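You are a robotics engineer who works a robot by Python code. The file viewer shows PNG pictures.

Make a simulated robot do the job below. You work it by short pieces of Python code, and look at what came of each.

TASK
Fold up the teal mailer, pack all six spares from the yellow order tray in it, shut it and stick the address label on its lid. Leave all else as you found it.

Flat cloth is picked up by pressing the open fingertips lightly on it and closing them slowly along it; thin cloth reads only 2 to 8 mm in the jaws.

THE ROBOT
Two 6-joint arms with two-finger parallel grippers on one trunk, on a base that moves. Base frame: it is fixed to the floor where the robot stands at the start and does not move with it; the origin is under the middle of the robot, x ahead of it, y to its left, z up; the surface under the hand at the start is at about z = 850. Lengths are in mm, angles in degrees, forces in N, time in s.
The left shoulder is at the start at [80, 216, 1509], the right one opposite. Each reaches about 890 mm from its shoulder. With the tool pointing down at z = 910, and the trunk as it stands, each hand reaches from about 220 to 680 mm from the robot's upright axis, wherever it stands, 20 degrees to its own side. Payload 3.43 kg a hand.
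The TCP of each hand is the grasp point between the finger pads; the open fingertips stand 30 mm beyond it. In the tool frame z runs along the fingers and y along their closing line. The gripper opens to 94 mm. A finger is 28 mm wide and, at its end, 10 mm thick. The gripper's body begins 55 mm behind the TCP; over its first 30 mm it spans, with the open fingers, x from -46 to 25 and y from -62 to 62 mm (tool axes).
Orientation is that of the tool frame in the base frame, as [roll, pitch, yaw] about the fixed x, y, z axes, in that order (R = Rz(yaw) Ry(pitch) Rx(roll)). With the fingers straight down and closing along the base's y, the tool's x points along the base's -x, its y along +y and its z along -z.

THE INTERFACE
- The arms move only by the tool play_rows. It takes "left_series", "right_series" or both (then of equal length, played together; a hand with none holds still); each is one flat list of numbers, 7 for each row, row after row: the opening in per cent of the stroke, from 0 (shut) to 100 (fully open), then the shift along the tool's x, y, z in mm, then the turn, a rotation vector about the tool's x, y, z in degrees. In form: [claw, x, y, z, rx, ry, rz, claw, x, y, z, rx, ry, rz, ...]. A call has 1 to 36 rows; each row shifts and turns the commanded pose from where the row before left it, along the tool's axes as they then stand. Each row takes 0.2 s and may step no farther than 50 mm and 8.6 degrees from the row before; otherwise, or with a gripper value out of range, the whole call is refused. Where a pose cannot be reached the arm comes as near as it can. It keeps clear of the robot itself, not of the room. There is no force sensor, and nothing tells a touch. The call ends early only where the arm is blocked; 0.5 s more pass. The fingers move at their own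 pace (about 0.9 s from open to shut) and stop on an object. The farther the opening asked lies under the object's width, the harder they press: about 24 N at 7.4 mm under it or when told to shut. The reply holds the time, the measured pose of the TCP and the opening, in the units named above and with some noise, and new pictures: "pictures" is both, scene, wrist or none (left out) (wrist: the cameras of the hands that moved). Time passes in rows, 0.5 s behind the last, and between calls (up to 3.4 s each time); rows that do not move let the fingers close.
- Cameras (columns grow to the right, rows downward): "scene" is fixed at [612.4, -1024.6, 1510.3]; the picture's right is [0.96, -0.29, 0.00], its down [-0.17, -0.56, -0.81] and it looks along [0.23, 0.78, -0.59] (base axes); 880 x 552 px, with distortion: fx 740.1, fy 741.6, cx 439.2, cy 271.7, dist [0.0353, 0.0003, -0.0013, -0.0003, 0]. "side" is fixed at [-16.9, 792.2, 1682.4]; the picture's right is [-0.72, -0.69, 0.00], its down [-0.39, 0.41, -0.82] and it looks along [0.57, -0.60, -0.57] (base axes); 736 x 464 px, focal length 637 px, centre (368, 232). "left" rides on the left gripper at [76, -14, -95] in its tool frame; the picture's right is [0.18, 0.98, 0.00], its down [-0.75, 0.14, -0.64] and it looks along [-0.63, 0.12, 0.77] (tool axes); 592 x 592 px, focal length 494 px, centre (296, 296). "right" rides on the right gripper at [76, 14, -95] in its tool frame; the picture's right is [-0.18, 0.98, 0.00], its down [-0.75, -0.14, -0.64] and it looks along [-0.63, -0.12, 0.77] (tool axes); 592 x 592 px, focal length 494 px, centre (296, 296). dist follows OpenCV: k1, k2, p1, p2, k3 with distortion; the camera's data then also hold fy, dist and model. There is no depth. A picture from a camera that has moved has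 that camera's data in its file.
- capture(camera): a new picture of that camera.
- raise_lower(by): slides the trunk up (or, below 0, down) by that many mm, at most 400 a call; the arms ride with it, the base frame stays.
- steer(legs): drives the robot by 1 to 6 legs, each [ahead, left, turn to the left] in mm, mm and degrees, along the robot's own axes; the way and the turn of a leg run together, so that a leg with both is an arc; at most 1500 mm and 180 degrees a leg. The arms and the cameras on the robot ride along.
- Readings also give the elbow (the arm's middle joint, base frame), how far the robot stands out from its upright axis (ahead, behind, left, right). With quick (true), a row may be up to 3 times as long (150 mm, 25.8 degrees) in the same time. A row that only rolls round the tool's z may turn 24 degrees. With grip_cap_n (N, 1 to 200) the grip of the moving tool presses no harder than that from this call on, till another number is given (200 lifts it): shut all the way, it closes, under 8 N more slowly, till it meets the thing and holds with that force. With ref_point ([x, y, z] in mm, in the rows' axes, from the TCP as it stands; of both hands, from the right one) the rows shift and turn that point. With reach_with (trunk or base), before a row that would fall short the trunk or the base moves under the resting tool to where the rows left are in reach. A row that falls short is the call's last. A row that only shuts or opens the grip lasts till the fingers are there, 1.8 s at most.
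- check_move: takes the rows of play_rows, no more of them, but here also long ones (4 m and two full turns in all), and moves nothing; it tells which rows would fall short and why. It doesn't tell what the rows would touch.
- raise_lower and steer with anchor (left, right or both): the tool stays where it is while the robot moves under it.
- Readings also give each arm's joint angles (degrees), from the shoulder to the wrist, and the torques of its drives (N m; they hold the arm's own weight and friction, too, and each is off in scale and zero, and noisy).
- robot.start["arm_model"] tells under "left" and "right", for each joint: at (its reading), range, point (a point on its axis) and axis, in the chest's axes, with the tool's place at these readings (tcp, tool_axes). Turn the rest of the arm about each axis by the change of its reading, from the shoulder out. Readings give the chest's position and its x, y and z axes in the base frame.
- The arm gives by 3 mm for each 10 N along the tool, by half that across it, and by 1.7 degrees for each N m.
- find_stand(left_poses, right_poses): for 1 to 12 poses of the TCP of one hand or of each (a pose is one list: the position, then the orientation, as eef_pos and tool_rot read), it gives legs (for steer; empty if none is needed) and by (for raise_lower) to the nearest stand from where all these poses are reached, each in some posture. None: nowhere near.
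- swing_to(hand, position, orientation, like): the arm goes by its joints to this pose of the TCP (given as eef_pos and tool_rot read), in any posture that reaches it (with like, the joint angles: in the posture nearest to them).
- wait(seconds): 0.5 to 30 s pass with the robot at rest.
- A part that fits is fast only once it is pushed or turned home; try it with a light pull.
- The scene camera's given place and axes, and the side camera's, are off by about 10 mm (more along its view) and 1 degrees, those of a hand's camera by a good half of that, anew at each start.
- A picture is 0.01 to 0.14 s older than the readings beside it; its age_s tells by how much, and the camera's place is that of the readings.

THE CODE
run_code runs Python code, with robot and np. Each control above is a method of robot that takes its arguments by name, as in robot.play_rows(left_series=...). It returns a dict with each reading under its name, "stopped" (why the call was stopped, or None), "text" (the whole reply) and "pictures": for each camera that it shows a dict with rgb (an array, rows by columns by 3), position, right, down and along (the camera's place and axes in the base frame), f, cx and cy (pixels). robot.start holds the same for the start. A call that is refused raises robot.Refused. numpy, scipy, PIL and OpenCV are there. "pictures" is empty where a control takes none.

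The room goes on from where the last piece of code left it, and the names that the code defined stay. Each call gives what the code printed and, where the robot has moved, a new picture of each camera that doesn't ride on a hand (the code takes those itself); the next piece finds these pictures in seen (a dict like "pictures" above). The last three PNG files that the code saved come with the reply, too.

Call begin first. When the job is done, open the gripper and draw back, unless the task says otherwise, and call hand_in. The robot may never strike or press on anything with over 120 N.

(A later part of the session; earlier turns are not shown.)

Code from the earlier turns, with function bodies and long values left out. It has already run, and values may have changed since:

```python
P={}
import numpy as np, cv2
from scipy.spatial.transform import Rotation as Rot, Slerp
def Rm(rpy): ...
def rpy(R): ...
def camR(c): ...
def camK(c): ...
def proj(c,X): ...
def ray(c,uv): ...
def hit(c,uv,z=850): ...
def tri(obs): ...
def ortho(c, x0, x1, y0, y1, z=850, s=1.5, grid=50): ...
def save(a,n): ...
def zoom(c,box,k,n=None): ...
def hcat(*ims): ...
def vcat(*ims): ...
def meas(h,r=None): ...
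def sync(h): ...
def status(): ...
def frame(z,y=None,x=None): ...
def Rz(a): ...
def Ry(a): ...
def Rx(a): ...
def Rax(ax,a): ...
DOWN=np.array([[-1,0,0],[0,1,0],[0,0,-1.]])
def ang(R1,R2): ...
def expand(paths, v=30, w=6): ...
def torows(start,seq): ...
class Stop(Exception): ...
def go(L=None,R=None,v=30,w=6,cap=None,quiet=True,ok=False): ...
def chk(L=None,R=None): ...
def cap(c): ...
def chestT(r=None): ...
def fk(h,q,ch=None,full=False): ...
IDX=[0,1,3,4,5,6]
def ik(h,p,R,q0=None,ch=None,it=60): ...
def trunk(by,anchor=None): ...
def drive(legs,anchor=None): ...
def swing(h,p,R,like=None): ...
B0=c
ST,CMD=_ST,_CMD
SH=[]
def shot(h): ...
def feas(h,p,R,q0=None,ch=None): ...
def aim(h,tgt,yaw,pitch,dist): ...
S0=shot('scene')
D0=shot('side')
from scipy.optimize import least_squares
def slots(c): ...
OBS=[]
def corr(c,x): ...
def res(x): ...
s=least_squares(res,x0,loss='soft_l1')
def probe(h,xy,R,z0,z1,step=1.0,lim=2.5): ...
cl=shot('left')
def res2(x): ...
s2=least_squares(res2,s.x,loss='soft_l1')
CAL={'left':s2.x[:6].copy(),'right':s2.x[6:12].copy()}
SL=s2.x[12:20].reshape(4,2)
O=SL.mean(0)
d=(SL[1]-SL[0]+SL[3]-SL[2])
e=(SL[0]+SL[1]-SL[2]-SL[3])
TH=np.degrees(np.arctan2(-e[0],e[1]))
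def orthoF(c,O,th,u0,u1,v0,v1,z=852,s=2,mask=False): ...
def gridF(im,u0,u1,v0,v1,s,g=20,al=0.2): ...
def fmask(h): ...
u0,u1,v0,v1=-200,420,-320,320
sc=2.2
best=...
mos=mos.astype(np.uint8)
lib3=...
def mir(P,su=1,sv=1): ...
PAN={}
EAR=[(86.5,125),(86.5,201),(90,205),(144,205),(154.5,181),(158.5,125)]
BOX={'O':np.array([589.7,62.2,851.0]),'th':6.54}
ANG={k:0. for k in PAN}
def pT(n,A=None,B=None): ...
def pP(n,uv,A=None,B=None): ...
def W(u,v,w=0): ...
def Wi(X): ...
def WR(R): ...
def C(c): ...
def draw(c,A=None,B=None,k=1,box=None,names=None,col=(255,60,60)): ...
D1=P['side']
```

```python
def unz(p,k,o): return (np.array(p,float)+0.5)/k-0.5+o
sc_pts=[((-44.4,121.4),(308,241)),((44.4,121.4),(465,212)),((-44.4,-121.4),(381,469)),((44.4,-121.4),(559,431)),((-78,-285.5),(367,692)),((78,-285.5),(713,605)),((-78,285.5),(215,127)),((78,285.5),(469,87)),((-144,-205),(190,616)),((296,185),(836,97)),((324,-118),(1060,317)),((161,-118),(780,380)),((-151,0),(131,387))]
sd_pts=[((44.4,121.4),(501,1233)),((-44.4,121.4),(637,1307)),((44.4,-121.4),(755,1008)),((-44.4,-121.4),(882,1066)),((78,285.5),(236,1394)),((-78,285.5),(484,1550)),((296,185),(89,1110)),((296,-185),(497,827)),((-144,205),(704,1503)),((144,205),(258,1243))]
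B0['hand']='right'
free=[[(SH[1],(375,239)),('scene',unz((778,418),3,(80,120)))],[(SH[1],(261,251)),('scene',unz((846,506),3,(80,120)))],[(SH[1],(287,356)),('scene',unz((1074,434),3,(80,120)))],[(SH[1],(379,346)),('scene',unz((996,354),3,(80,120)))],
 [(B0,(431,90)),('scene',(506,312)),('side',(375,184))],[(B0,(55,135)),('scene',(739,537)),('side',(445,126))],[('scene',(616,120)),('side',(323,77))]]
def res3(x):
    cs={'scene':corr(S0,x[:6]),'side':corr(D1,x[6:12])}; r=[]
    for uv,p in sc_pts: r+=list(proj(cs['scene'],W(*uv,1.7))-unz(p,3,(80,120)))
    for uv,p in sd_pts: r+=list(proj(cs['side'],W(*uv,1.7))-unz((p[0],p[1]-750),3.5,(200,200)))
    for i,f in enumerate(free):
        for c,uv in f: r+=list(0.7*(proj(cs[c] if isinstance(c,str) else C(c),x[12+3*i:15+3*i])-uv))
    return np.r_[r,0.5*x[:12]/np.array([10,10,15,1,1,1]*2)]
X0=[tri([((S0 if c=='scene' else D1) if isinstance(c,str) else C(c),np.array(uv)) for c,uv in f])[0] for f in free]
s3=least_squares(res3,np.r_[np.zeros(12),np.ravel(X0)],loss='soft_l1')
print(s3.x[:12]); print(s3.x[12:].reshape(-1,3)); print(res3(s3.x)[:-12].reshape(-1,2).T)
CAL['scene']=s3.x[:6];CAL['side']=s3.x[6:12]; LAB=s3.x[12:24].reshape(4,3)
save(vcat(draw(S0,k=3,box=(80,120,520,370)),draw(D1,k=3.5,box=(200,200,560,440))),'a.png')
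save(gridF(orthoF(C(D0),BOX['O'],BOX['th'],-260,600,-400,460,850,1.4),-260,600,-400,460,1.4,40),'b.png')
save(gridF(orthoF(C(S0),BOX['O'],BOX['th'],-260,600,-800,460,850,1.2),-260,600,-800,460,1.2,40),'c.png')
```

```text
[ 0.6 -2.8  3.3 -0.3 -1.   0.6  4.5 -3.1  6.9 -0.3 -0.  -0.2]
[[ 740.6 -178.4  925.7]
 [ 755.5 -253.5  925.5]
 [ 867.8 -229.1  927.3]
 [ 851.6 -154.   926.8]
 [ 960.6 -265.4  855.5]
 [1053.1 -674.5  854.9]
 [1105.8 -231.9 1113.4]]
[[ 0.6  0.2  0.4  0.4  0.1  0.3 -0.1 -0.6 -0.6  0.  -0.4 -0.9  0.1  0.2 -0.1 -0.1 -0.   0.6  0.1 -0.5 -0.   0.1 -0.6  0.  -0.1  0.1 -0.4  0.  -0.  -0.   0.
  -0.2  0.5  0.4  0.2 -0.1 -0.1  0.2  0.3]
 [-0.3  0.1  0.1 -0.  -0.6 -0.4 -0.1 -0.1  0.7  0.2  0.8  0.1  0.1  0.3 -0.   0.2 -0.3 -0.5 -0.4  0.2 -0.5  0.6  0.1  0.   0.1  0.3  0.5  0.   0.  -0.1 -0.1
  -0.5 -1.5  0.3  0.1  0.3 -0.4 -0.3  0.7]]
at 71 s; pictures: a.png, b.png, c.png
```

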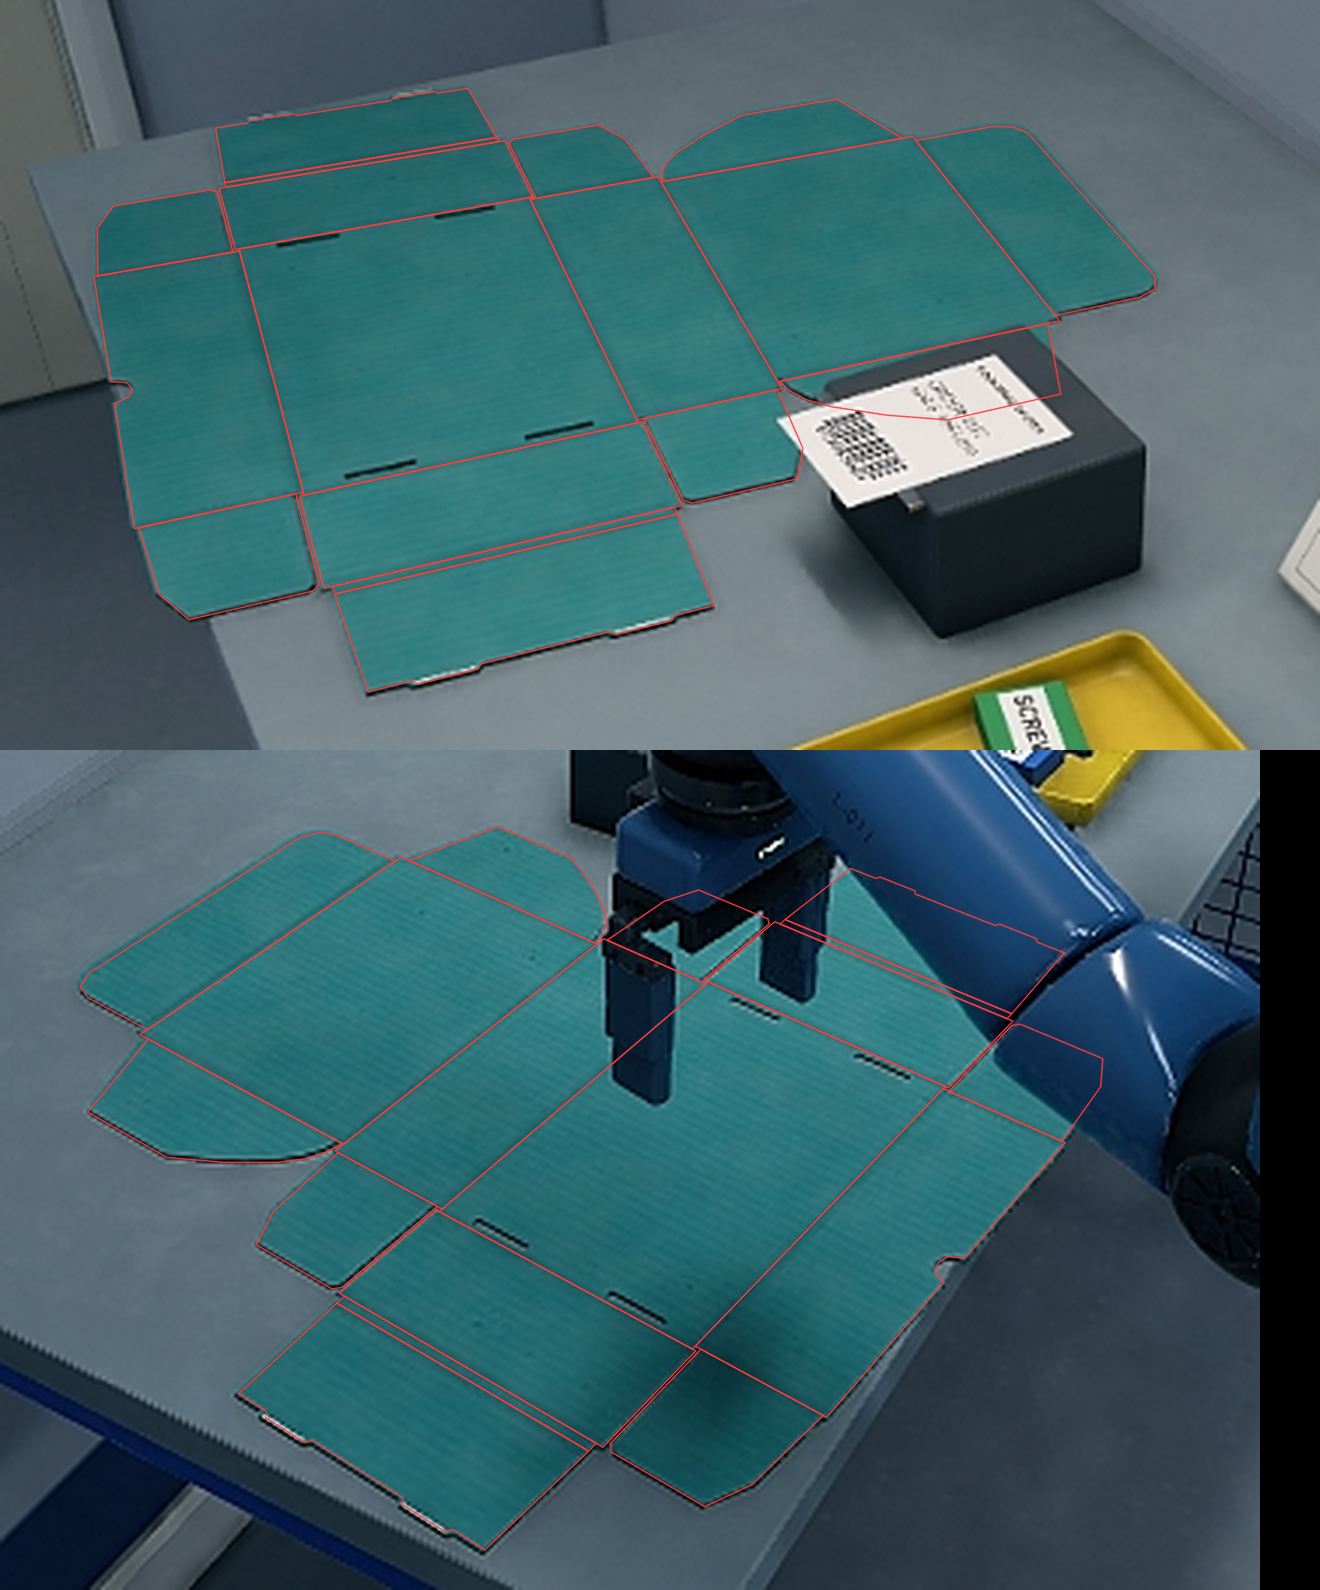

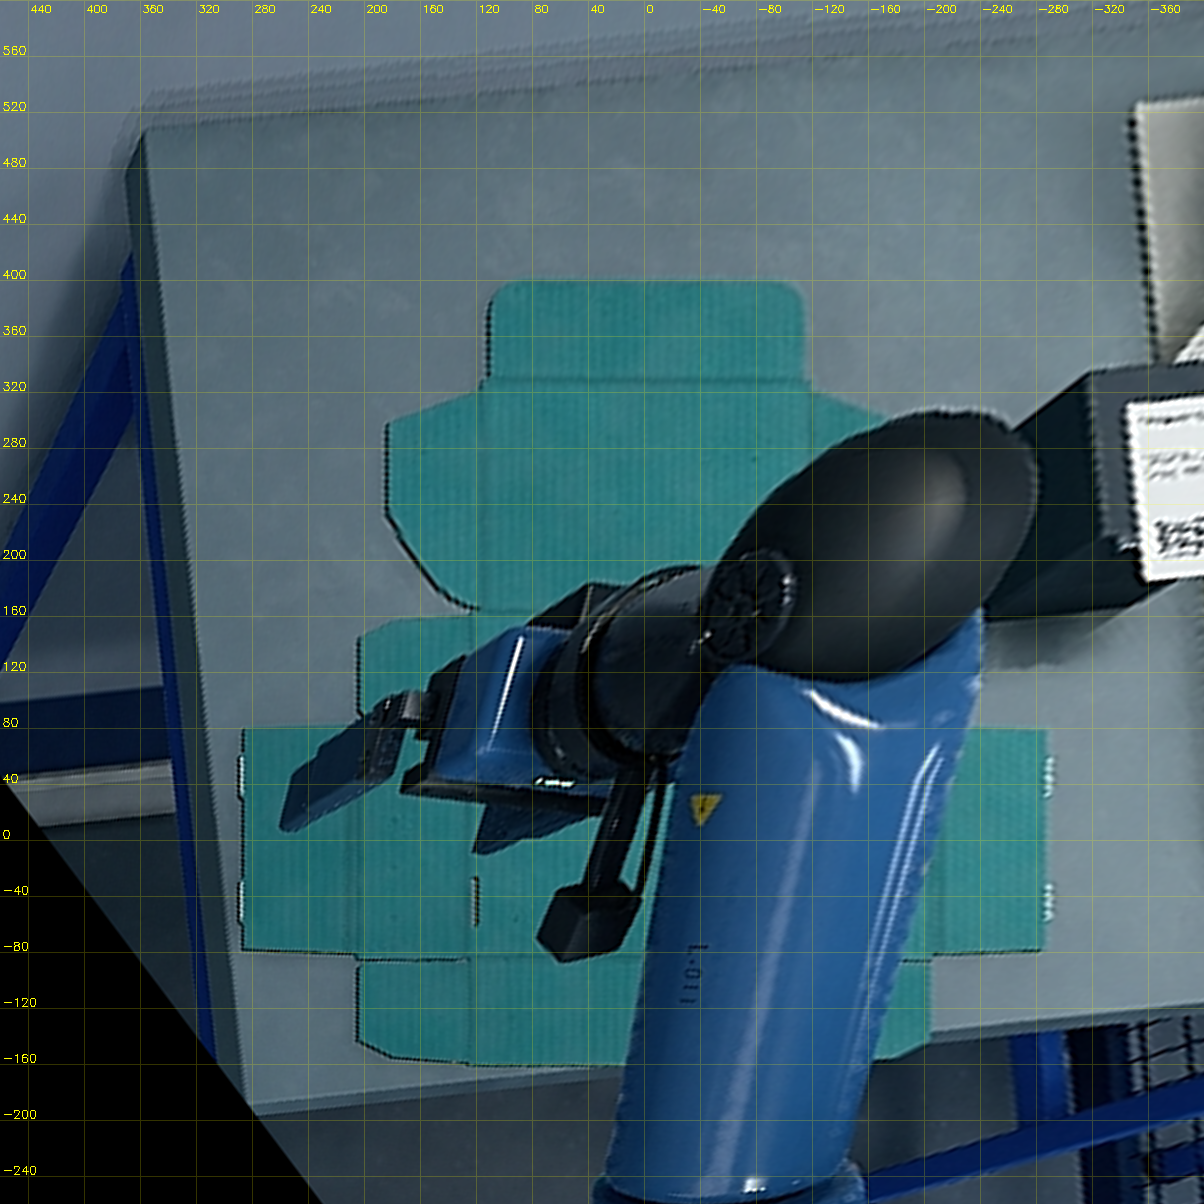

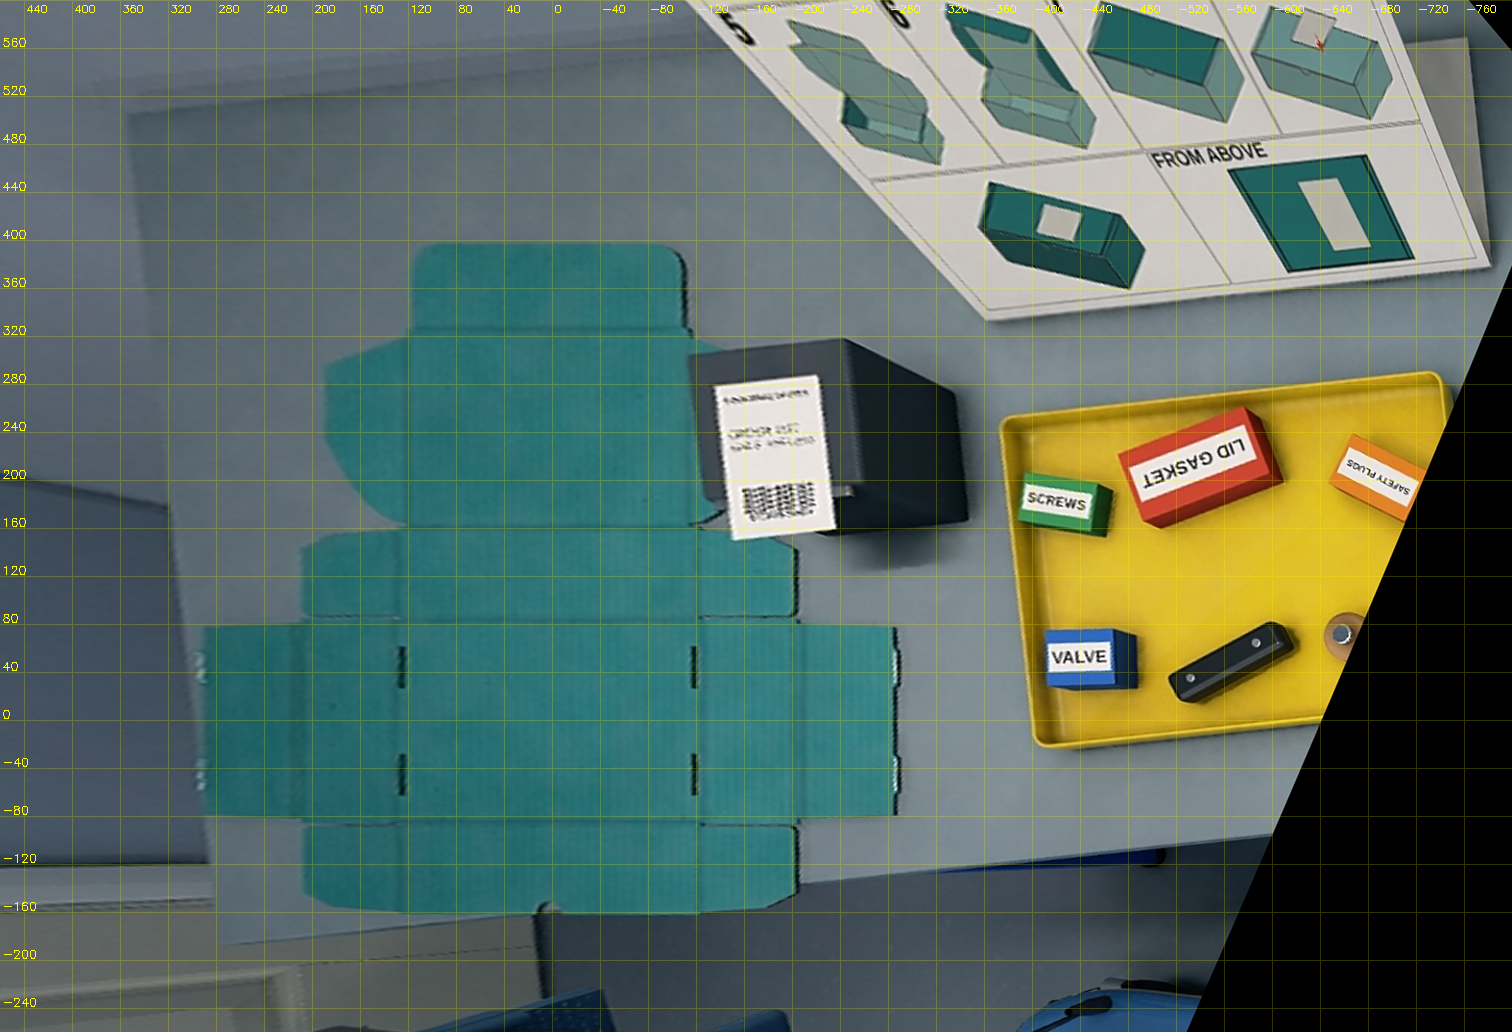

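```python
cp=C(S0)['position']; mid=np.array([640,-520,1190.]); d=(mid-cp)/np.linalg.norm(mid-cp)
z=np.array([0.3,0,-1.]); z-=d*(z@d); z/=np.linalg.norm(z)
R1=frame(z,y=d); R2=frame(z,x=-d); p1=mid+z*70
print(feas('right',p1,R1),feas('right',p1,R2))
def toolortho(c,p,R,ax,s=3):
    a=np.arange(-130,130,1/s); zz=np.arange(-270,45,1/s); A_,Z=np.meshgrid(a,zz)
    X=p+A_[...,None]*R[:,ax]+Z[...,None]*R[:,2]; uv=proj(C(c),X).astype(np.float32)
    im=cv2.remap(np.ascontiguousarray(c['rgb']),uv[...,0],uv[...,1],cv2.INTER_CUBIC)
    im=np.clip(255*(im/255.)**0.6,0,255).astype(np.uint8); ov=im.copy()
    for v in range(-120,130,20): q=int((v+130)*s); cv2.line(ov,(q,0),(q,im.shape[0]),(255,255,0),1)
    for v in range(-260,45,20): q=int((v+270)*s); cv2.line(ov,(0,q),(im.shape[1],q),(255,255,0),1)
    im=cv2.addWeighted(im,.8,ov,.2,0)
    for v in range(-120,130,20): cv2.putText(im,str(v),(int((v+130)*s),12),0,.4,(255,255,0),1)
    for v in range(-260,45,20): cv2.putText(im,str(v),(0,int((v+270)*s)),0,.4,(255,255,0),1)
    return im
go(R=[(p1,R1,0)],w=8);go(R=[(p1,R1,0)]); a=toolortho(shot('scene'),*meas('right'),0)
go(R=[(p1,R2,0)],w=8);go(R=[(p1,R2,0)]); b=toolortho(shot('scene'),*meas('right'),1)
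go(R=[(p1,R2,100)]);go(R=[(p1,R2,100)]); c=toolortho(shot('scene'),*meas('right'),1)
save(hcat(a,b),'a.png'); save(c,'b.png')
```

```text
(np.True_, array([ 24.2,  37.9,   0. ,  68. , -21.3, -74.8, -27.2])) (np.True_, array([  24.2,   38. ,    0. ,   68. ,  -21.3,  -74.8, -117.2]))
at 79 s; pictures: scene, side, a.png, b.png
```

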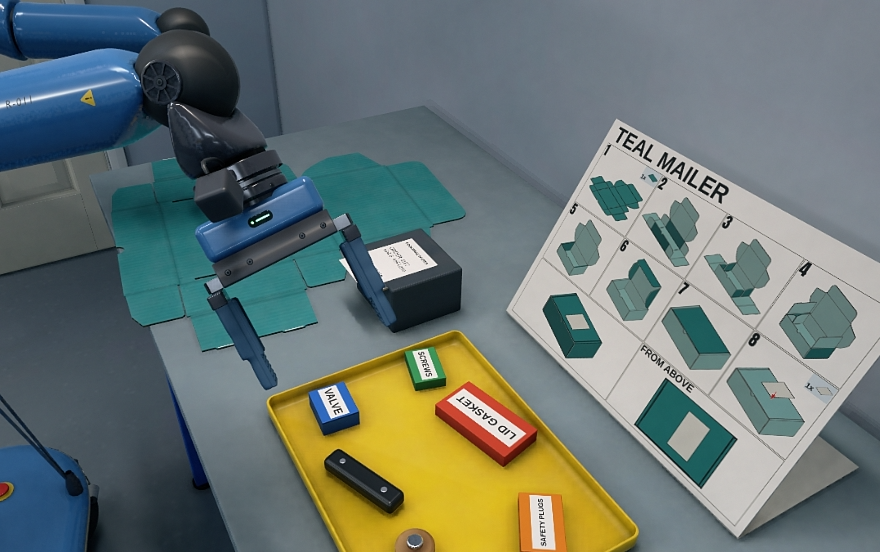

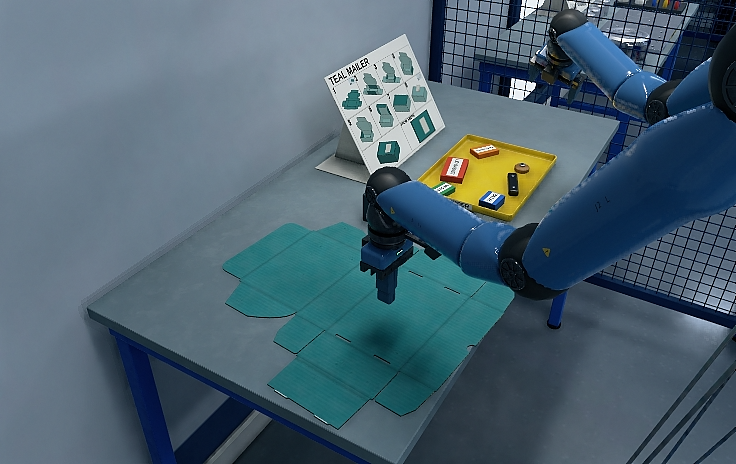

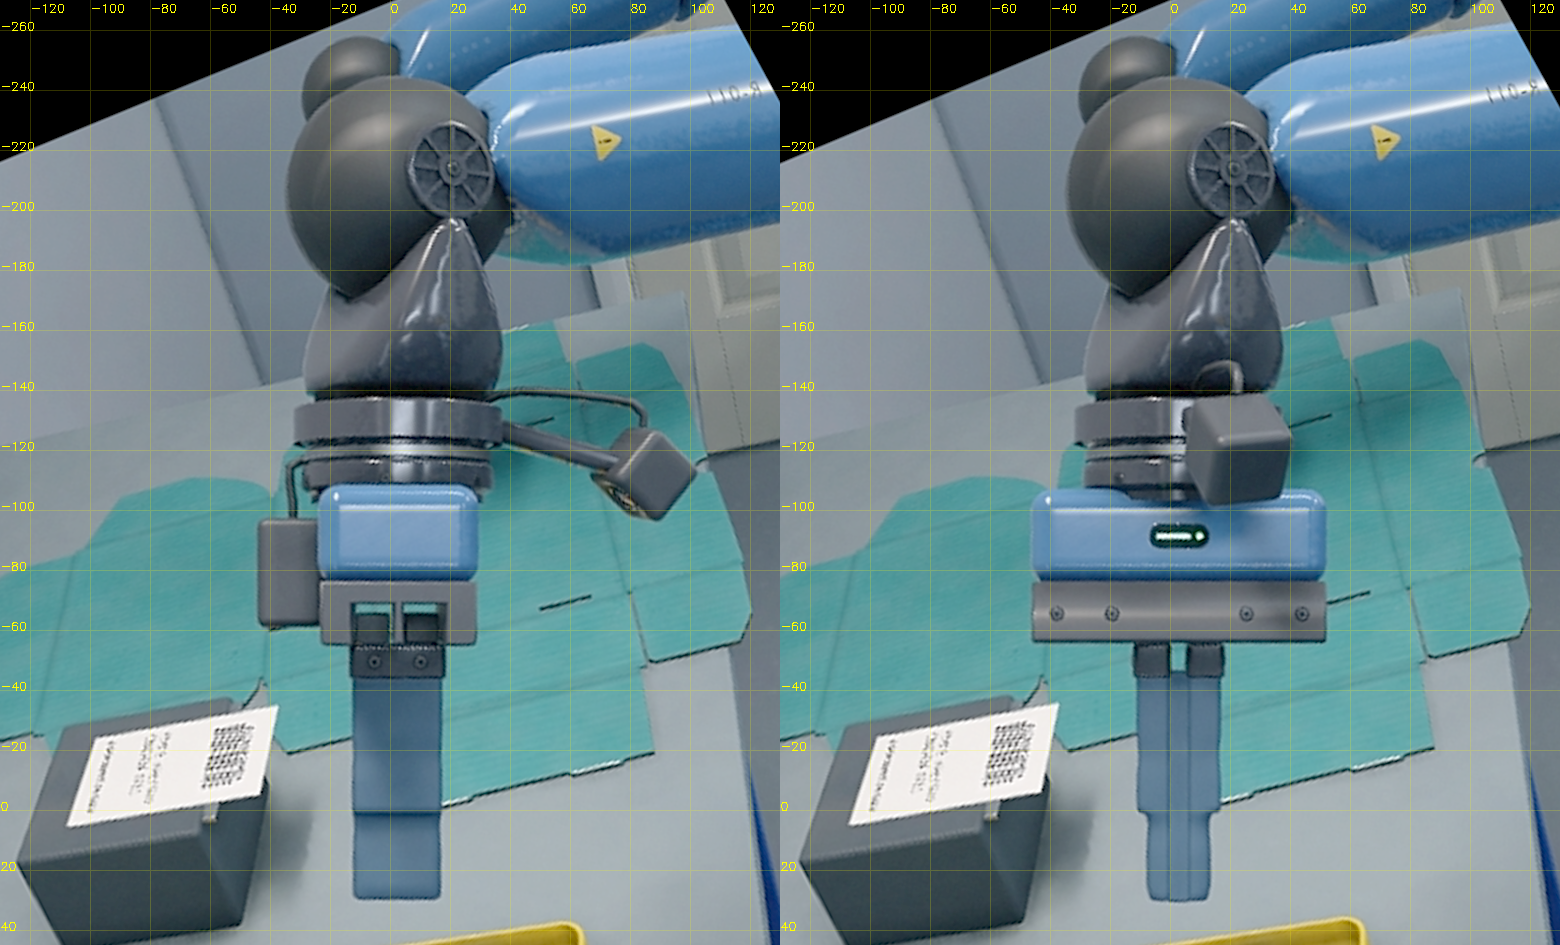

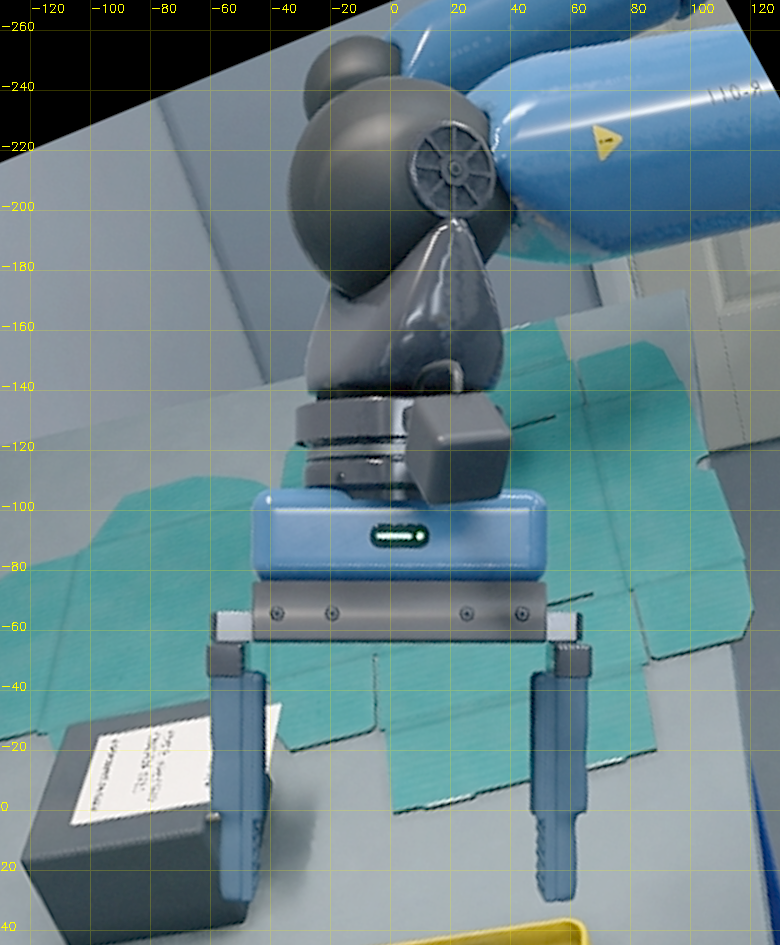

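```python
lib4=r'''
from scipy.spatial import cKDTree
def boxpts(x,y,z,st=5):
    g=[np.linspace(a,b,max(2,int(np.ceil((b-a)/st))+1)) for a,b in (x,y,z)]
    G=np.stack(np.meshgrid(*g,indexing='ij'),-1)
    m=np.ones(G.shape[:3],bool); m[1:-1,1:-1,1:-1]=False
    return G[m]
def cyl(r,z0,z1):
    a=np.linspace(0,2*np.pi,30,endpoint=False)
    return np.array([[r*np.cos(t),r*np.sin(t),z] for t in a for z in np.arange(z0,z1+1,8)])
_sp=np.random.RandomState(0).randn(300,3);_sp/=np.linalg.norm(_sp,axis=1)[:,None]
_GC={}
def gparts(h,g):
    key=(h,round(g))
    if key in _GC: return _GC[key]
    w=g*0.47; s=1 if h=='right' else -1
    f=np.vstack([boxpts((-14,14),(w,w+10),(0,30),3),boxpts((-14,14),(w,w+14),(-45,0),4),boxpts((-15,15),(w+2,w+15),(-66,-45))])
    body=np.vstack([boxpts((-25,25),(-48,48),(-105,-55)),boxpts((-46,-25),(-28,28),(-97,-60)),cyl(36,-175,-105),_sp*42+[0,0,-205]])
    cam=np.vstack([boxpts((66,100),(17*s-17,17*s+17),(-130,-93)),np.linspace([35,6*s,-125],[70,14*s,-115],8)])
    _GC[key]={'f+':f,'f-':f*[1,-1,1],'body':body,'cam':cam}; return _GC[key]
def polyd(P2,poly):
    poly=np.array(poly,float); d=np.full(len(P2),1e9); ins=np.zeros(len(P2),bool)
    for i in range(len(poly)):
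        a,b=poly[i],poly[(i+1)%len(poly)]; e=b-a
        t=np.clip((P2-a)@e/(e@e),0,1); d=np.minimum(d,np.linalg.norm(P2-a-t[:,None]*e,axis=1))
        if a[1]!=b[1]: ins^=((a[1]>P2[:,1])!=(b[1]>P2[:,1]))&(P2[:,0]<a[0]+(P2[:,1]-a[1])*e[0]/e[1])
    return np.where(ins,0,d)
O0=np.array([589.7,62.2,850.]); R0=Rz(6.54)
def W0(u,v,w=0): return R0@np.array([u,v,w],float)+O0
TABLE=[W0(-197,283)[:2],W0(506,355)[:2],W0(675,-1200)[:2],W0(-30,-1270)[:2]]
DISP=[W0(155,-228)[:2],W0(290,-213)[:2],W0(304,-338)[:2],W0(168,-352)[:2]]
TRAY=[W0(-22,-398)[:2],W0(254,-370)[:2],W0(294,-742)[:2],W0(18,-770)[:2]]
def prism(X,poly,z0,z1): return np.hypot(polyd(X[:,:2],poly),np.maximum(0,np.maximum(X[:,2]-z1,z0-X[:,2])))
def armpts(h,q,ch=None):
    P,Rt,pts,axs=fk(h,q,ch,True)
    return np.linspace(pts[3],pts[5],30),np.linspace(pts[1],pts[3],20)
def clear(h,p,R,g,A=None,B=None,lim=12,q=None,ch=None,skip=()):
    out={}; parts={k:v@R.T+p for k,v in gparts(h,g).items()}; rad={k:0 for k in parts}
    if q is not None:
        parts['fore'],parts['upper']=armpts(h,q,ch); rad['fore']=48;rad['upper']=60
    for k,X in parts.items():
        for n in PAN:
            if n in skip: continue
            Rp,t=pT(n,A,B); L=(X-t)@Rp; m=abs(L[:,2])<lim+rad[k]
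            if m.any():
                d=np.hypot(polyd(L[m,:2],PAN[n][3]),L[m,2]).min()-rad[k]
                if d<lim: out[k+'/'+n]=round(float(d),1)
        for n,(poly,z0,z1) in {'table':(TABLE,815,850),'disp':(DISP,850,928),'tray':(TRAY,850,875)}.items():
            if X[:,2].min()-rad[k]<z1+lim:
                d=prism(X,poly,z0,z1).min()-rad[k]
                if d<lim: out[k+'/'+n]=round(float(d),1)
    return out
def handgap(L,R,qL=None,qR=None,ch=None):
    XL=np.vstack(list(gparts('left',L[2]).values()))@L[1].T+L[0]; XR=np.vstack(list(gparts('right',R[2]).values()))@R[1].T+R[0]
    tl,tr=cKDTree(XL),cKDTree(XR); d=tl.query(XR[::2])[0].min()
    if qL is not None:
        fl=armpts('left',qL,ch)[0];fr=armpts('right',qR,ch)[0]
        d=min(d,tr.query(fl)[0].min()-45,tl.query(fr)[0].min()-45,cKDTree(fl).query(fr)[0].min()-90)
    return round(float(d),1)
def tipP(X,R,off=(0,0,30)): return np.array(X,float)-R@np.array(off,float)
def review(h,path,As=None,other=None,lim=10,q0=None,ch=None,B=None,skip=()):
    q=np.array(ST['r'][h+'_joint angles']) if q0 is None else q0
    oh='left' if h=='right' else 'right'; o=other or CMD[oh]; qo=ik(oh,o[0],o[1],None,ch)[0]
    for i,(p,R,g) in enumerate(path):
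        f,q=feas(h,p,R,q,ch); A=ANG if As is None else dict(ANG,**As[i])
        gp=handgap((p,R,g),o,q,qo,ch) if h=='left' else handgap(o,(p,R,g),qo,q,ch)
        print(i,'ok' if f else 'NO',np.round(q[IDX]).astype(int),'gap',gp,clear(h,p,R,g,A,B,lim,q,ch,skip))
    return q
'''
open('lib4.py','w').write(lib4); exec(lib4)
go(R=[(np.array([450,-330,1080.]),Ry(-15)@DOWN,0)],L=[(np.array([480,200,1040.]),Ry(-5)@DOWN,100)],w=8)
r=drive([[10,45,6.7]]); status(); print(r['text'])
```

```text
left p [ 460.9  307.5 1037.6] rpy [-179.7    5.1 -173.1] w 93.6 err [0. 0. 0.] [0. 0. 0.] q [  -2.    6.    0.  107.   -0. -108.    2.]
right p [ 493.9 -221.  1081.3] rpy [-179.9   15.1 -173.4] w 0.0 err [0. 0. 0.] [0. 0. 0.] q [  20.    1.    0.  120.    6. -106.  -17.]
t 83.9 chest [9.9, 52.3, 1508.3] base [4.4, 43.2, 6.5]
t: 83.9
left_eef_pos: [460.9, 307.5, 1037.6]
left_tool_rot: [-179.7, 5.1, -173.1]
left_grip_width: 93.6
left_joint angles: [-2.1, 6.1, 0.0, 107.2, -0.2, -108.2, 2.1]
left_joint torques: [-0.61, 11.61, -0.67, 6.96, 0.02, 0.09, 0.0]
left_elbow: [135.1, 275.9, 1153.0]
right_eef_pos: [493.9, -221.0, 1081.3]
right_tool_rot: [-179.9, 15.1, -173.4]
right_grip_width: 0.0
right_joint angles: [19.6, 1.3, 0.0, 119.5, 5.5, -106.5, -17.2]
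right_joint torques: [0.16, 8.95, 0.23, 5.9, -0.01, 0.25, -0.1]
right_elbow: [154.3, -170.4, 1147.8]
trunk travel left (down, up): [-840.0, 0.0]
robot x, y, heading: [4.4, 43.2, 6.5]
stands out: [522.0, 354.0, 352.0, 371.0]
chest position: [9.9, 52.3, 1508.3]
chest axes: [[0.993, 0.1181, -0.0014], [-0.1181, 0.993, -0.005], [0.0008, 0.0051, 1.0]]
at 84 s; pictures: scene, side
```

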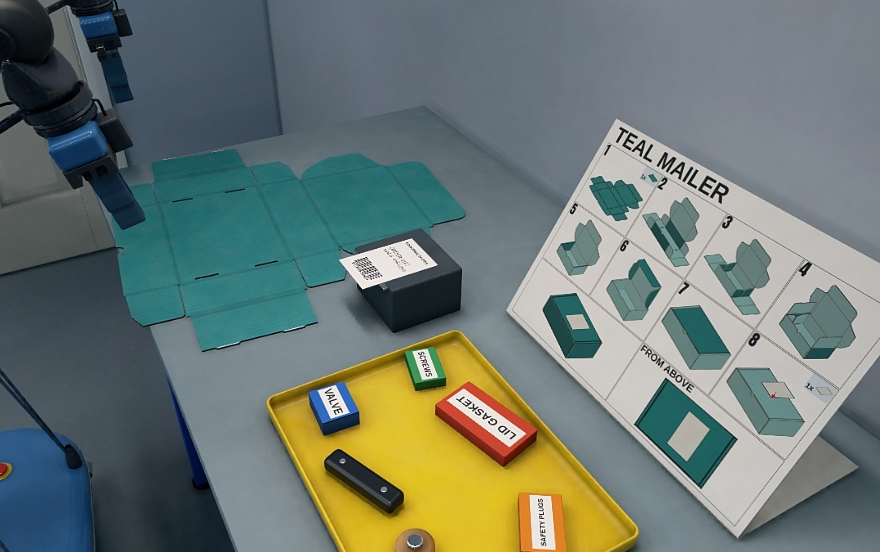

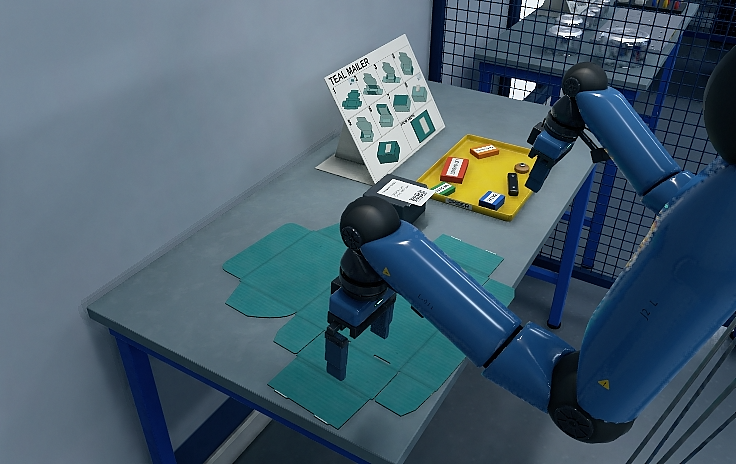

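```python
def wait(s=1.0):
    r=robot.wait(seconds=s); ST['r']=r; return r
def trim(hs=('left','right')):
    # estimate the true commanded pose in free air from a few small moves
    E={h:[] for h in hs}; base={h:list(CMD[h]) for h in hs}
    for d in ([0,0,5],[4,0,0],[0,4,4],[-4,-4,3],[0,0,0]):
        go(**{('L' if h=='left' else 'R'):[(base[h][0]+d,None),(None,None)] for h in hs})
        for h in hs:
            p,R=meas(h); E[h].append(np.r_[p-CMD[h][0],Rot.from_matrix(R@CMD[h][1].T).as_rotvec()])
    for h in hs:
        e=np.mean(E[h],0); print('trim',h,e[:3],np.degrees(e[3:]),'sd',np.std(E[h],0)[:3])
        CMD[h][0]=CMD[h][0]+e[:3]; CMD[h][1]=Rot.from_rotvec(e[3:]).as_matrix()@CMD[h][1]
wait(2); sync('left');sync('right'); trim()
Rd=WR(DOWN)
go(L=[(W(-20,60,150),Rd,100)]); go(L=[(None,None)])
a=shot('left')
go(L=[(W(30,0,60),Rd,100)]); go(L=[(W(30,0,36),Rd,100)],v=12)
go(L=[(W(30,0,29.5),Rd,100)],v=4,quiet=False)
go(L=[(W(-5,55,29.5),Rd,100)],v=8,quiet=False)
go(L=[(W(-5,55,50),Rd,100)],v=8)
go(L=[(W(-50,110,160),Rd,100)]); go(L=[(None,None)])
b=shot('left')
save(hcat(draw(a),b['rgb']),'a.png')
print([x[0] for x in slots(C(a))],[x[0] for x in slots(C(b))])
```

```text
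trim left [-0.9  0.6 -0.7] [0.1 0.  0.1] sd [0.5 0.8 0.4]
trim right [-0.3 -0.2 -0.7] [ 0.1 -0.1  0.1] sd [0.7 0.5 0.6]
STOPPED: None ['left hand out of reach, approached as far as the arm can: row 4 (row 4: the arm is stretched; short by 31.0 mm and 0.0 degrees)']
left p [603.3  77.7 933.8] rpy [-179.8    0.1 -173.3] w 93.6 err [-16.2  12.1  23.8] [-0.2 -0.1  0.2] q [-26.  49.   0.  18.   0. -67.  26.]
right p [ 494.7 -227.3 1080. ] rpy [ 179.6   15.3 -173.5] w 0.0 err [ 0.9 -0.7  0. ] [ 0. -0. -0.] q [  20.    1.    0.  119.    6. -106.  -17.]
t 93.4 chest [7.6, 45.3, 1508.3] base [4.5, 43.3, 6.5]
Traceback (most recent call last):
  File "code17", line 18, in <module>
    go(L=[(W(30,0,60),Rd,100)]); go(L=[(W(30,0,36),Rd,100)],v=12)
    ~~^^^^^^^^^^^^^^^^^^^^^^^^^
Stop: None
at 93 s; pictures: scene, side
```

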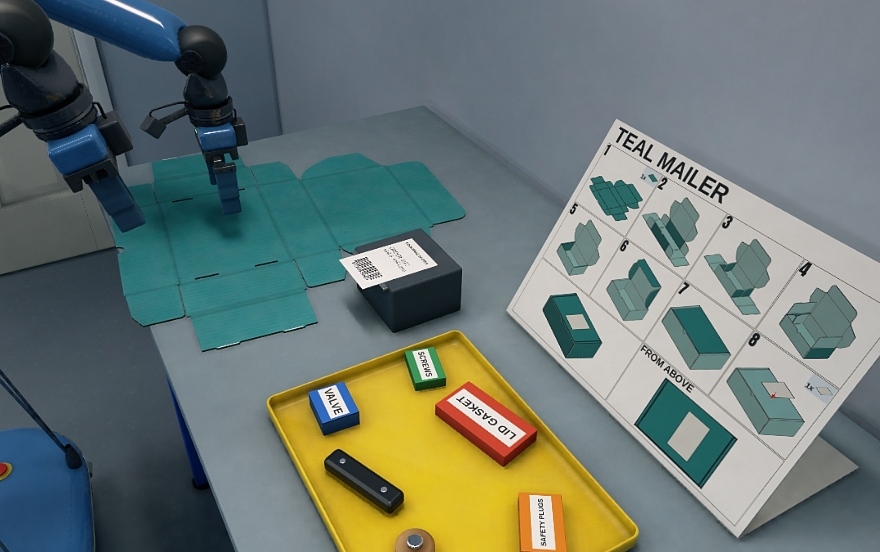

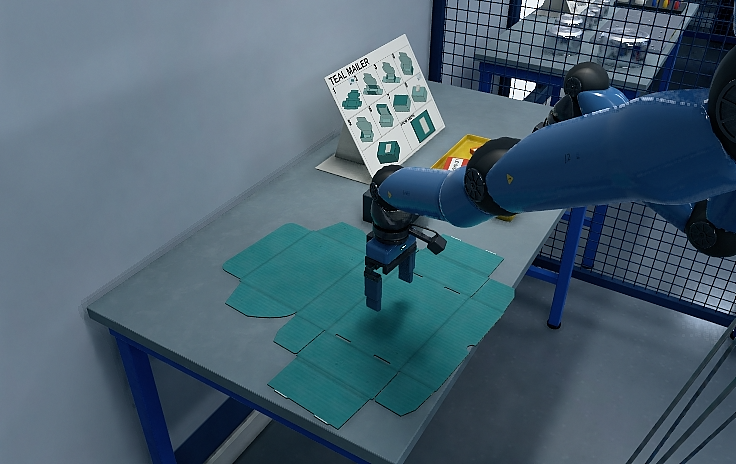

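```python
go(L=[(W(-60,100,200),WR(Ry(-5)@DOWN),100)])
trunk(-80); drive([[25,55,0]]); wait(2); sync('left');sync('right'); trim(); status()
path=[(W(-20,60,140),Rd,100),(W(30,0,60),Rd,100),(W(30,0,29.5),Rd,100),(W(-5,55,29.5),Rd,100),(W(-50,110,150),WR(Ry(-5)@DOWN),100)]
review('left',path)
```

```text
trim left [1.3 1.7 0.7] [-0.  0.  0.] sd [0.3 0.7 0.7]
trim right [-1.3 -0.4  0.1] [ 0.  -0.1  0. ] sd [0.5 0.6 0.6]
left p [538.6 214.3 968.6] rpy [ 179.9    4.7 -173.9] w 93.6 err [ 0.1  1.  -0.6] [-0.   0.1  0. ] q [ -21.   18.    0.   93.   -2. -106.   20.]
right p [ 511.9 -167.6  998.7] rpy [ 179.7   15.3 -173.5] w 0.0 err [-0.4  0.6 -0.7] [-0.  -0.1  0.1] q [  20.    1.    0.  119.    6. -106.  -17.]
t 104.4 chest [25.8, 104.1, 1430.7] base [20.1, 104.8, 6.5]
0 ok [ -30   30   78    0 -107   30] gap 180.1 {}
1 ok [-33  50  27   0 -77  32] gap 141.6 {}
2 NO [-33  52  17   0 -69  32] gap 148.9 {'f+/base': 1.5, 'f+/table': 0.0, 'f-/base': 1.5, 'f-/table': 0.0}
3 ok [-30  33  52   0 -85  29] gap 198.5 {'f+/base': 1.5, 'f+/table': 0.0, 'f-/base': 1.5, 'f-/table': 0.0}
4 ok [ -28   20   95   -2 -111   26] gap 221.6 {}
at 104 s; pictures: scene, side
```

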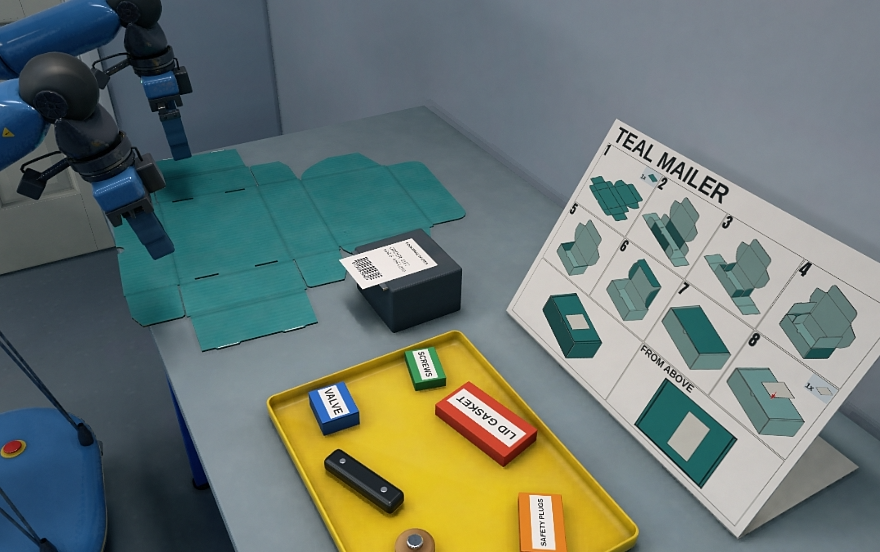

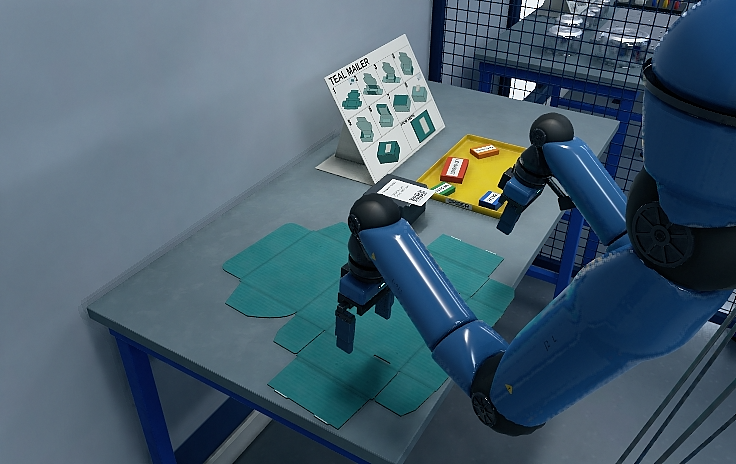

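```python
go(L=[(W(-20,90,135),Rd,100)]); go(L=[(None,None)])
a=shot('left')
go(L=[(W(0,25,60),Rd,100)]); go(L=[(W(0,25,36),Rd,100)],v=12)
go(L=[(W(0,25,29.5),Rd,100)],v=4,quiet=False)
go(L=[(W(-35,80,29.5),Rd,100)],v=8,quiet=False)
go(L=[(W(-35,80,50),Rd,100)],v=8)
go(L=[(W(-70,150,140),WR(Ry(-5)@DOWN),100)]); go(L=[(None,None)])
b=shot('left')
save(hcat(draw(a),b['rgb']),'a.png')
print([x[0] for x in slots(C(a))],[Wi(x[0]) for x in slots(C(b))])
```

```text
left p [586.8  87.8 882. ] rpy [ 179.9    0.2 -173.7] w 93.7 err [-0.1  0.8  2.5] [ 0.1 -0.2 -0.2] q [-32.  38.   0.  44.  -0. -82.  32.]
right p [ 511.8 -167.4  999.4] rpy [ 179.7   15.2 -173.5] w 0.0 err [-0.5  0.8  0. ] [-0.  -0.   0.1] q [  20.    1.    0.  119.    6. -106.  -17.]
t 108.7 chest [24.3, 103.1, 1430.9] base [20.1, 104.8, 6.5]
left p [546.2 135.8 882.8] rpy [ 179.9    0.2 -173.5] w 93.7 err [ 0.4 -1.9  3.3] [ 0.1 -0.2 -0. ] q [-29.  25.   0.  66.  -0. -91.  29.]
right p [ 512.  -167.9  999. ] rpy [ 179.6   15.2 -173.5] w 0.0 err [-0.3  0.3 -0.4] [ 0.1 -0.   0.1] q [  20.    1.    0.  119.    6. -106.  -17.]
t 110.9 chest [25.3, 103.9, 1431.2] base [20.1, 104.8, 6.5]
[array([531.2, 177.6, 852. ]), array([619. , 187.7, 852. ])] [array([-57.7, 139.3,   2. ]), array([ 30. , 138.3,   2. ])]
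at 113 s; pictures: scene, side, a.png
```

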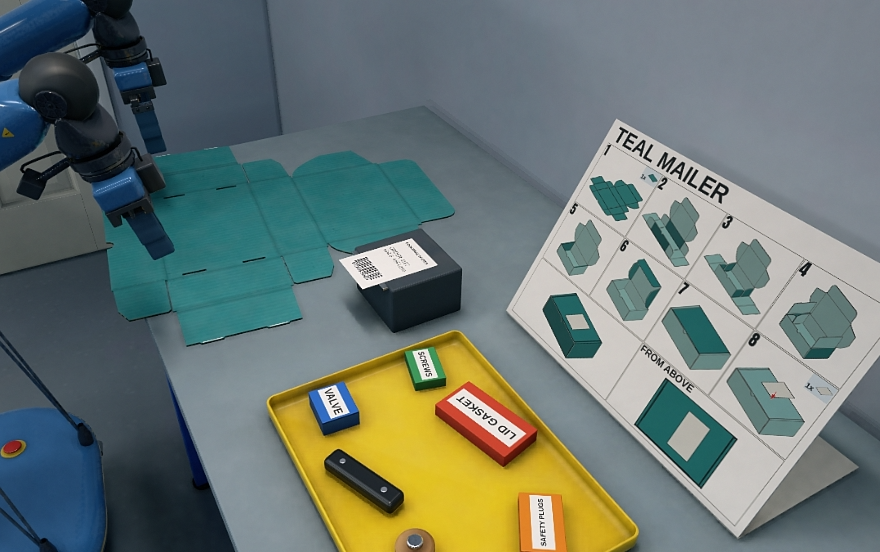

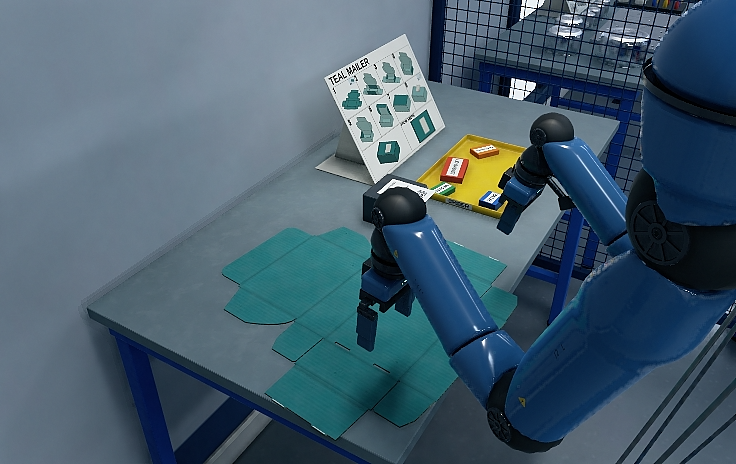

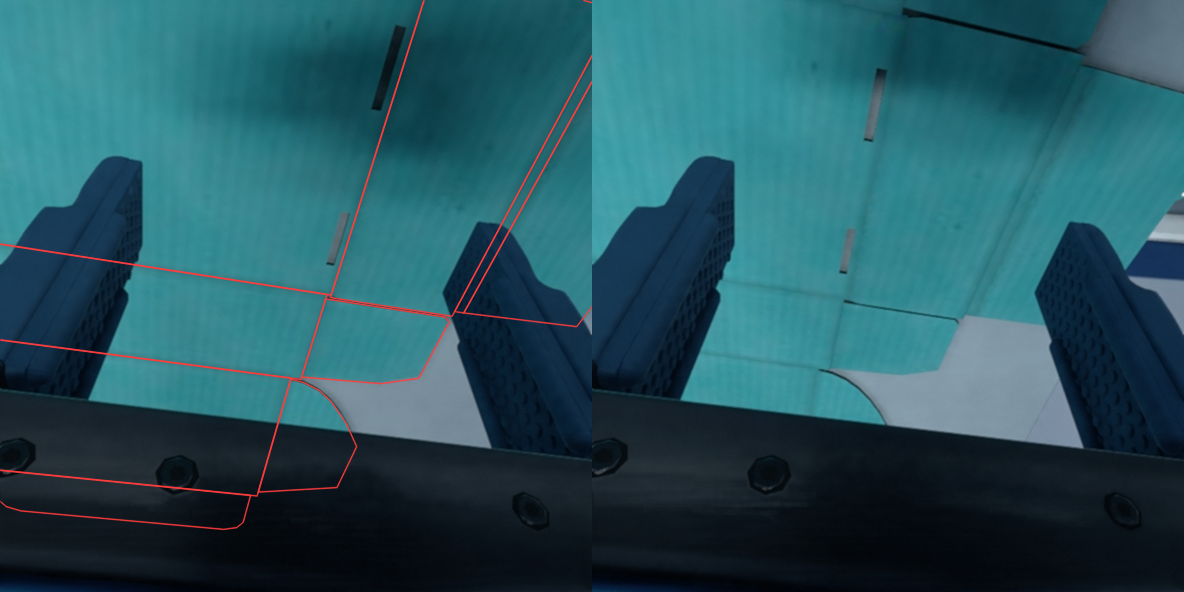

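```python
lib5=r'''
def tealness(rgb):
    a=rgb.astype(np.float32); r,g,b=a[...,0],a[...,1],a[...,2]
    return np.clip((g-r)/(g+8)/0.3,0,1)*np.clip((g/(b+1)-0.74)/0.1,0,1)
def edgepts(st=9):
    out=[]
    for n in PAN:
        P=np.array(PAN[n][3],float); cen=P.mean(0)
        for i in range(len(P)):
            a,b=P[i],P[(i+1)%len(P)]; L=np.linalg.norm(b-a)
            if L<8: continue
            t=(b-a)/L; nn=np.array([t[1],-t[0]])
            if polyd(((a+b)/2+nn*0.5)[None],P)[0]==0: nn=-nn
            k=max(1,int(L/st))
            for s_ in (np.arange(k)+.5)/k: out.append((n,a+(b-a)*s_,t,nn))
    return out
EP=edgepts(); EN=np.array([e[0] for e in EP]); EU=np.array([e[1] for e in EP]); ET=np.array([e[2] for e in EP]); ENN=np.array([e[3] for e in EP])
def ew(A,B,U=None):
    U=EU if U is None else U; X=np.zeros((len(U),3))
    for n in PAN: m=EN==n; X[m]=pP(n,U[m],A,B)
    return X
def visible(cc,X,A,B):
    o=np.array(cc['position']); vis=(X-o)@camR(cc)[2]>30
    for n in PAN:
        R,t=pT(n,A,B); a=(o-t)@R; b=(X-t)@R
        den=a[2]-b[:,2]; s_=a[2]/np.where(abs(den)<1e-9,1e-9,den)
        m=(s_>0)&(s_<1)&(abs(b[:,2])>2.5)
        if m.any():
            H=a+(b[m]-a)*s_[m,None]; idx=np.nonzero(m)[0]; vis[idx[polyd(H[:,:2],PAN[n][3])==0]]=False
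    return vis
def fit(cams,free=(),pose=True,rng=(12,8,5,3),A=None,B=None,apply=True,link=None,verbose=True,ignore=()):
    A=dict(ANG if A is None else A); B=dict(B or BOX); B['O']=np.array(B['O'],float); free=list(free)
    pre=[]
    for c in cams:
        T=tealness(c['rgb']); G=np.log(c['rgb'][...,1].astype(np.float32)+10)
        pre.append((C(c),cv2.GaussianBlur(T,(0,0),0.7),cv2.GaussianBlur(G,(0,0),0.7)))
    def un(x):
        A2=dict(A);B2=dict(B); B2['O']=B['O']+[x[0],x[1],0]; B2['th']=B['th']+x[2]
        for i,n in enumerate(free): A2[n]=A[n]+x[3+i]
        return A2,B2
    for rg in rng:
        X=ew(A,B); Xt=ew(A,B,EU+ET); Xn=ew(A,B,EU+ENN); M=[]
        for cc,T,G in pre:
            uv=proj(cc,X); t=proj(cc,Xt)-uv; t/=np.linalg.norm(t,axis=1)[:,None]+1e-9
            nn=np.c_[t[:,1],-t[:,0]]; dn=np.sum((proj(cc,Xn)-uv)*nn,1); nn*=np.sign(dn+1e-9)[:,None]
            H,Wd=T.shape; ok=visible(cc,X,A,B)&(uv[:,0]>5)&(uv[:,0]<Wd-5)&(uv[:,1]>5)&(uv[:,1]<H-5)&~np.isin(EN,list(ignore))
            ss=np.arange(-rg-3,rg+3.01,0.5); S=(uv[:,None]+nn[:,None]*ss[None,:,None]).astype(np.float32)
            Tp=cv2.remap(T,S[...,0],S[...,1],cv2.INTER_LINEAR,borderMode=cv2.BORDER_REPLICATE); Gp=cv2.remap(G,S[...,0],S[...,1],cv2.INTER_LINEAR,borderMode=cv2.BORDER_REPLICATE)
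            sc_=(np.maximum(0,Tp[:,4:-8]-Tp[:,8:-4])+2*abs(Gp[:,4:-8]-Gp[:,8:-4]))*(Tp[:,:-12]>0.6)
            s6=ss[6:-6]; sc_=sc_*np.exp(-0.5*(s6/(rg*0.9))**2)
            j=sc_.argmax(1); ok&=(sc_.max(1)>0.12)&(j>0)&(j<len(s6)-1)
            M.append((cc,ok,(uv+nn*s6[j][:,None])[ok],nn[ok],np.minimum(1,sc_.max(1)[ok]*2)))
        def rs(x):
            Y=ew(*un(x))
            return np.concatenate([np.sum((proj(cc,Y[ok])-p)*nn,1)*w for cc,ok,p,nn,w in M]+[x[:3]*(0.05 if pose else 100),x[3:]*0.15])
        s_=least_squares(rs,np.zeros(3+len(free)),loss='cauchy',f_scale=max(0.7,rg/4),max_nfev=12); A,B=un(s_.x)
    if verbose:
        sd=np.sqrt(np.diag(np.linalg.pinv(s_.jac.T@s_.jac)))
        print('fit O',B['O'][:2],'th %.2f'%B['th'],{n:(round(A[n],1),round(sd[3+i],1)) for i,n in enumerate(free)},'n',[int(m[1].sum()) for m in M],'med %.2f'%np.median(abs(s_.fun)))
    if apply: ANG.update(A); BOX.update(B)
    return A,B
def fixed():
    a=shot('scene'); b=shot('side'); return a,b
def cropbox(c,pad=25,names=None):
    X=np.vstack([pP(n,PAN[n][3]) for n in (names or PAN)]); uv=proj(C(c),X); H,Wd=c['rgb'].shape[:2]
    return (int(max(0,uv[:,0].min()-pad)),int(max(0,uv[:,1].min()-pad)),int(min(Wd,uv[:,0].max()+pad)),int(min(H,uv[:,1].max()+pad)))
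def show(cams,n='a.png',wd=760,raw=True,pad=25,names=None):
    rows=[]
    for c in cams:
        b=cropbox(c,pad,names) if c['hand'] in('scene','side') else (0,0,592,440); k=wd/(b[2]-b[0])
        d=draw(c,k=k,box=b); rows.append(hcat(zoom(c,b,k),d) if raw else d)
    save(vcat(*rows),n)
'''
open('lib5.py','w').write(lib5); exec(lib5)
BOX['O']=np.r_[W(-13.8,17.4)[:2],851]; BOX['th']=6.0
sa,sb=fixed(); fit([sa,sb,b]); show([sa,sb,b])
```

```text
fit O [573.6  77.3] th 5.91 {} n [525, 563, 98] med 0.41
at 113 s; pictures: a.png
```

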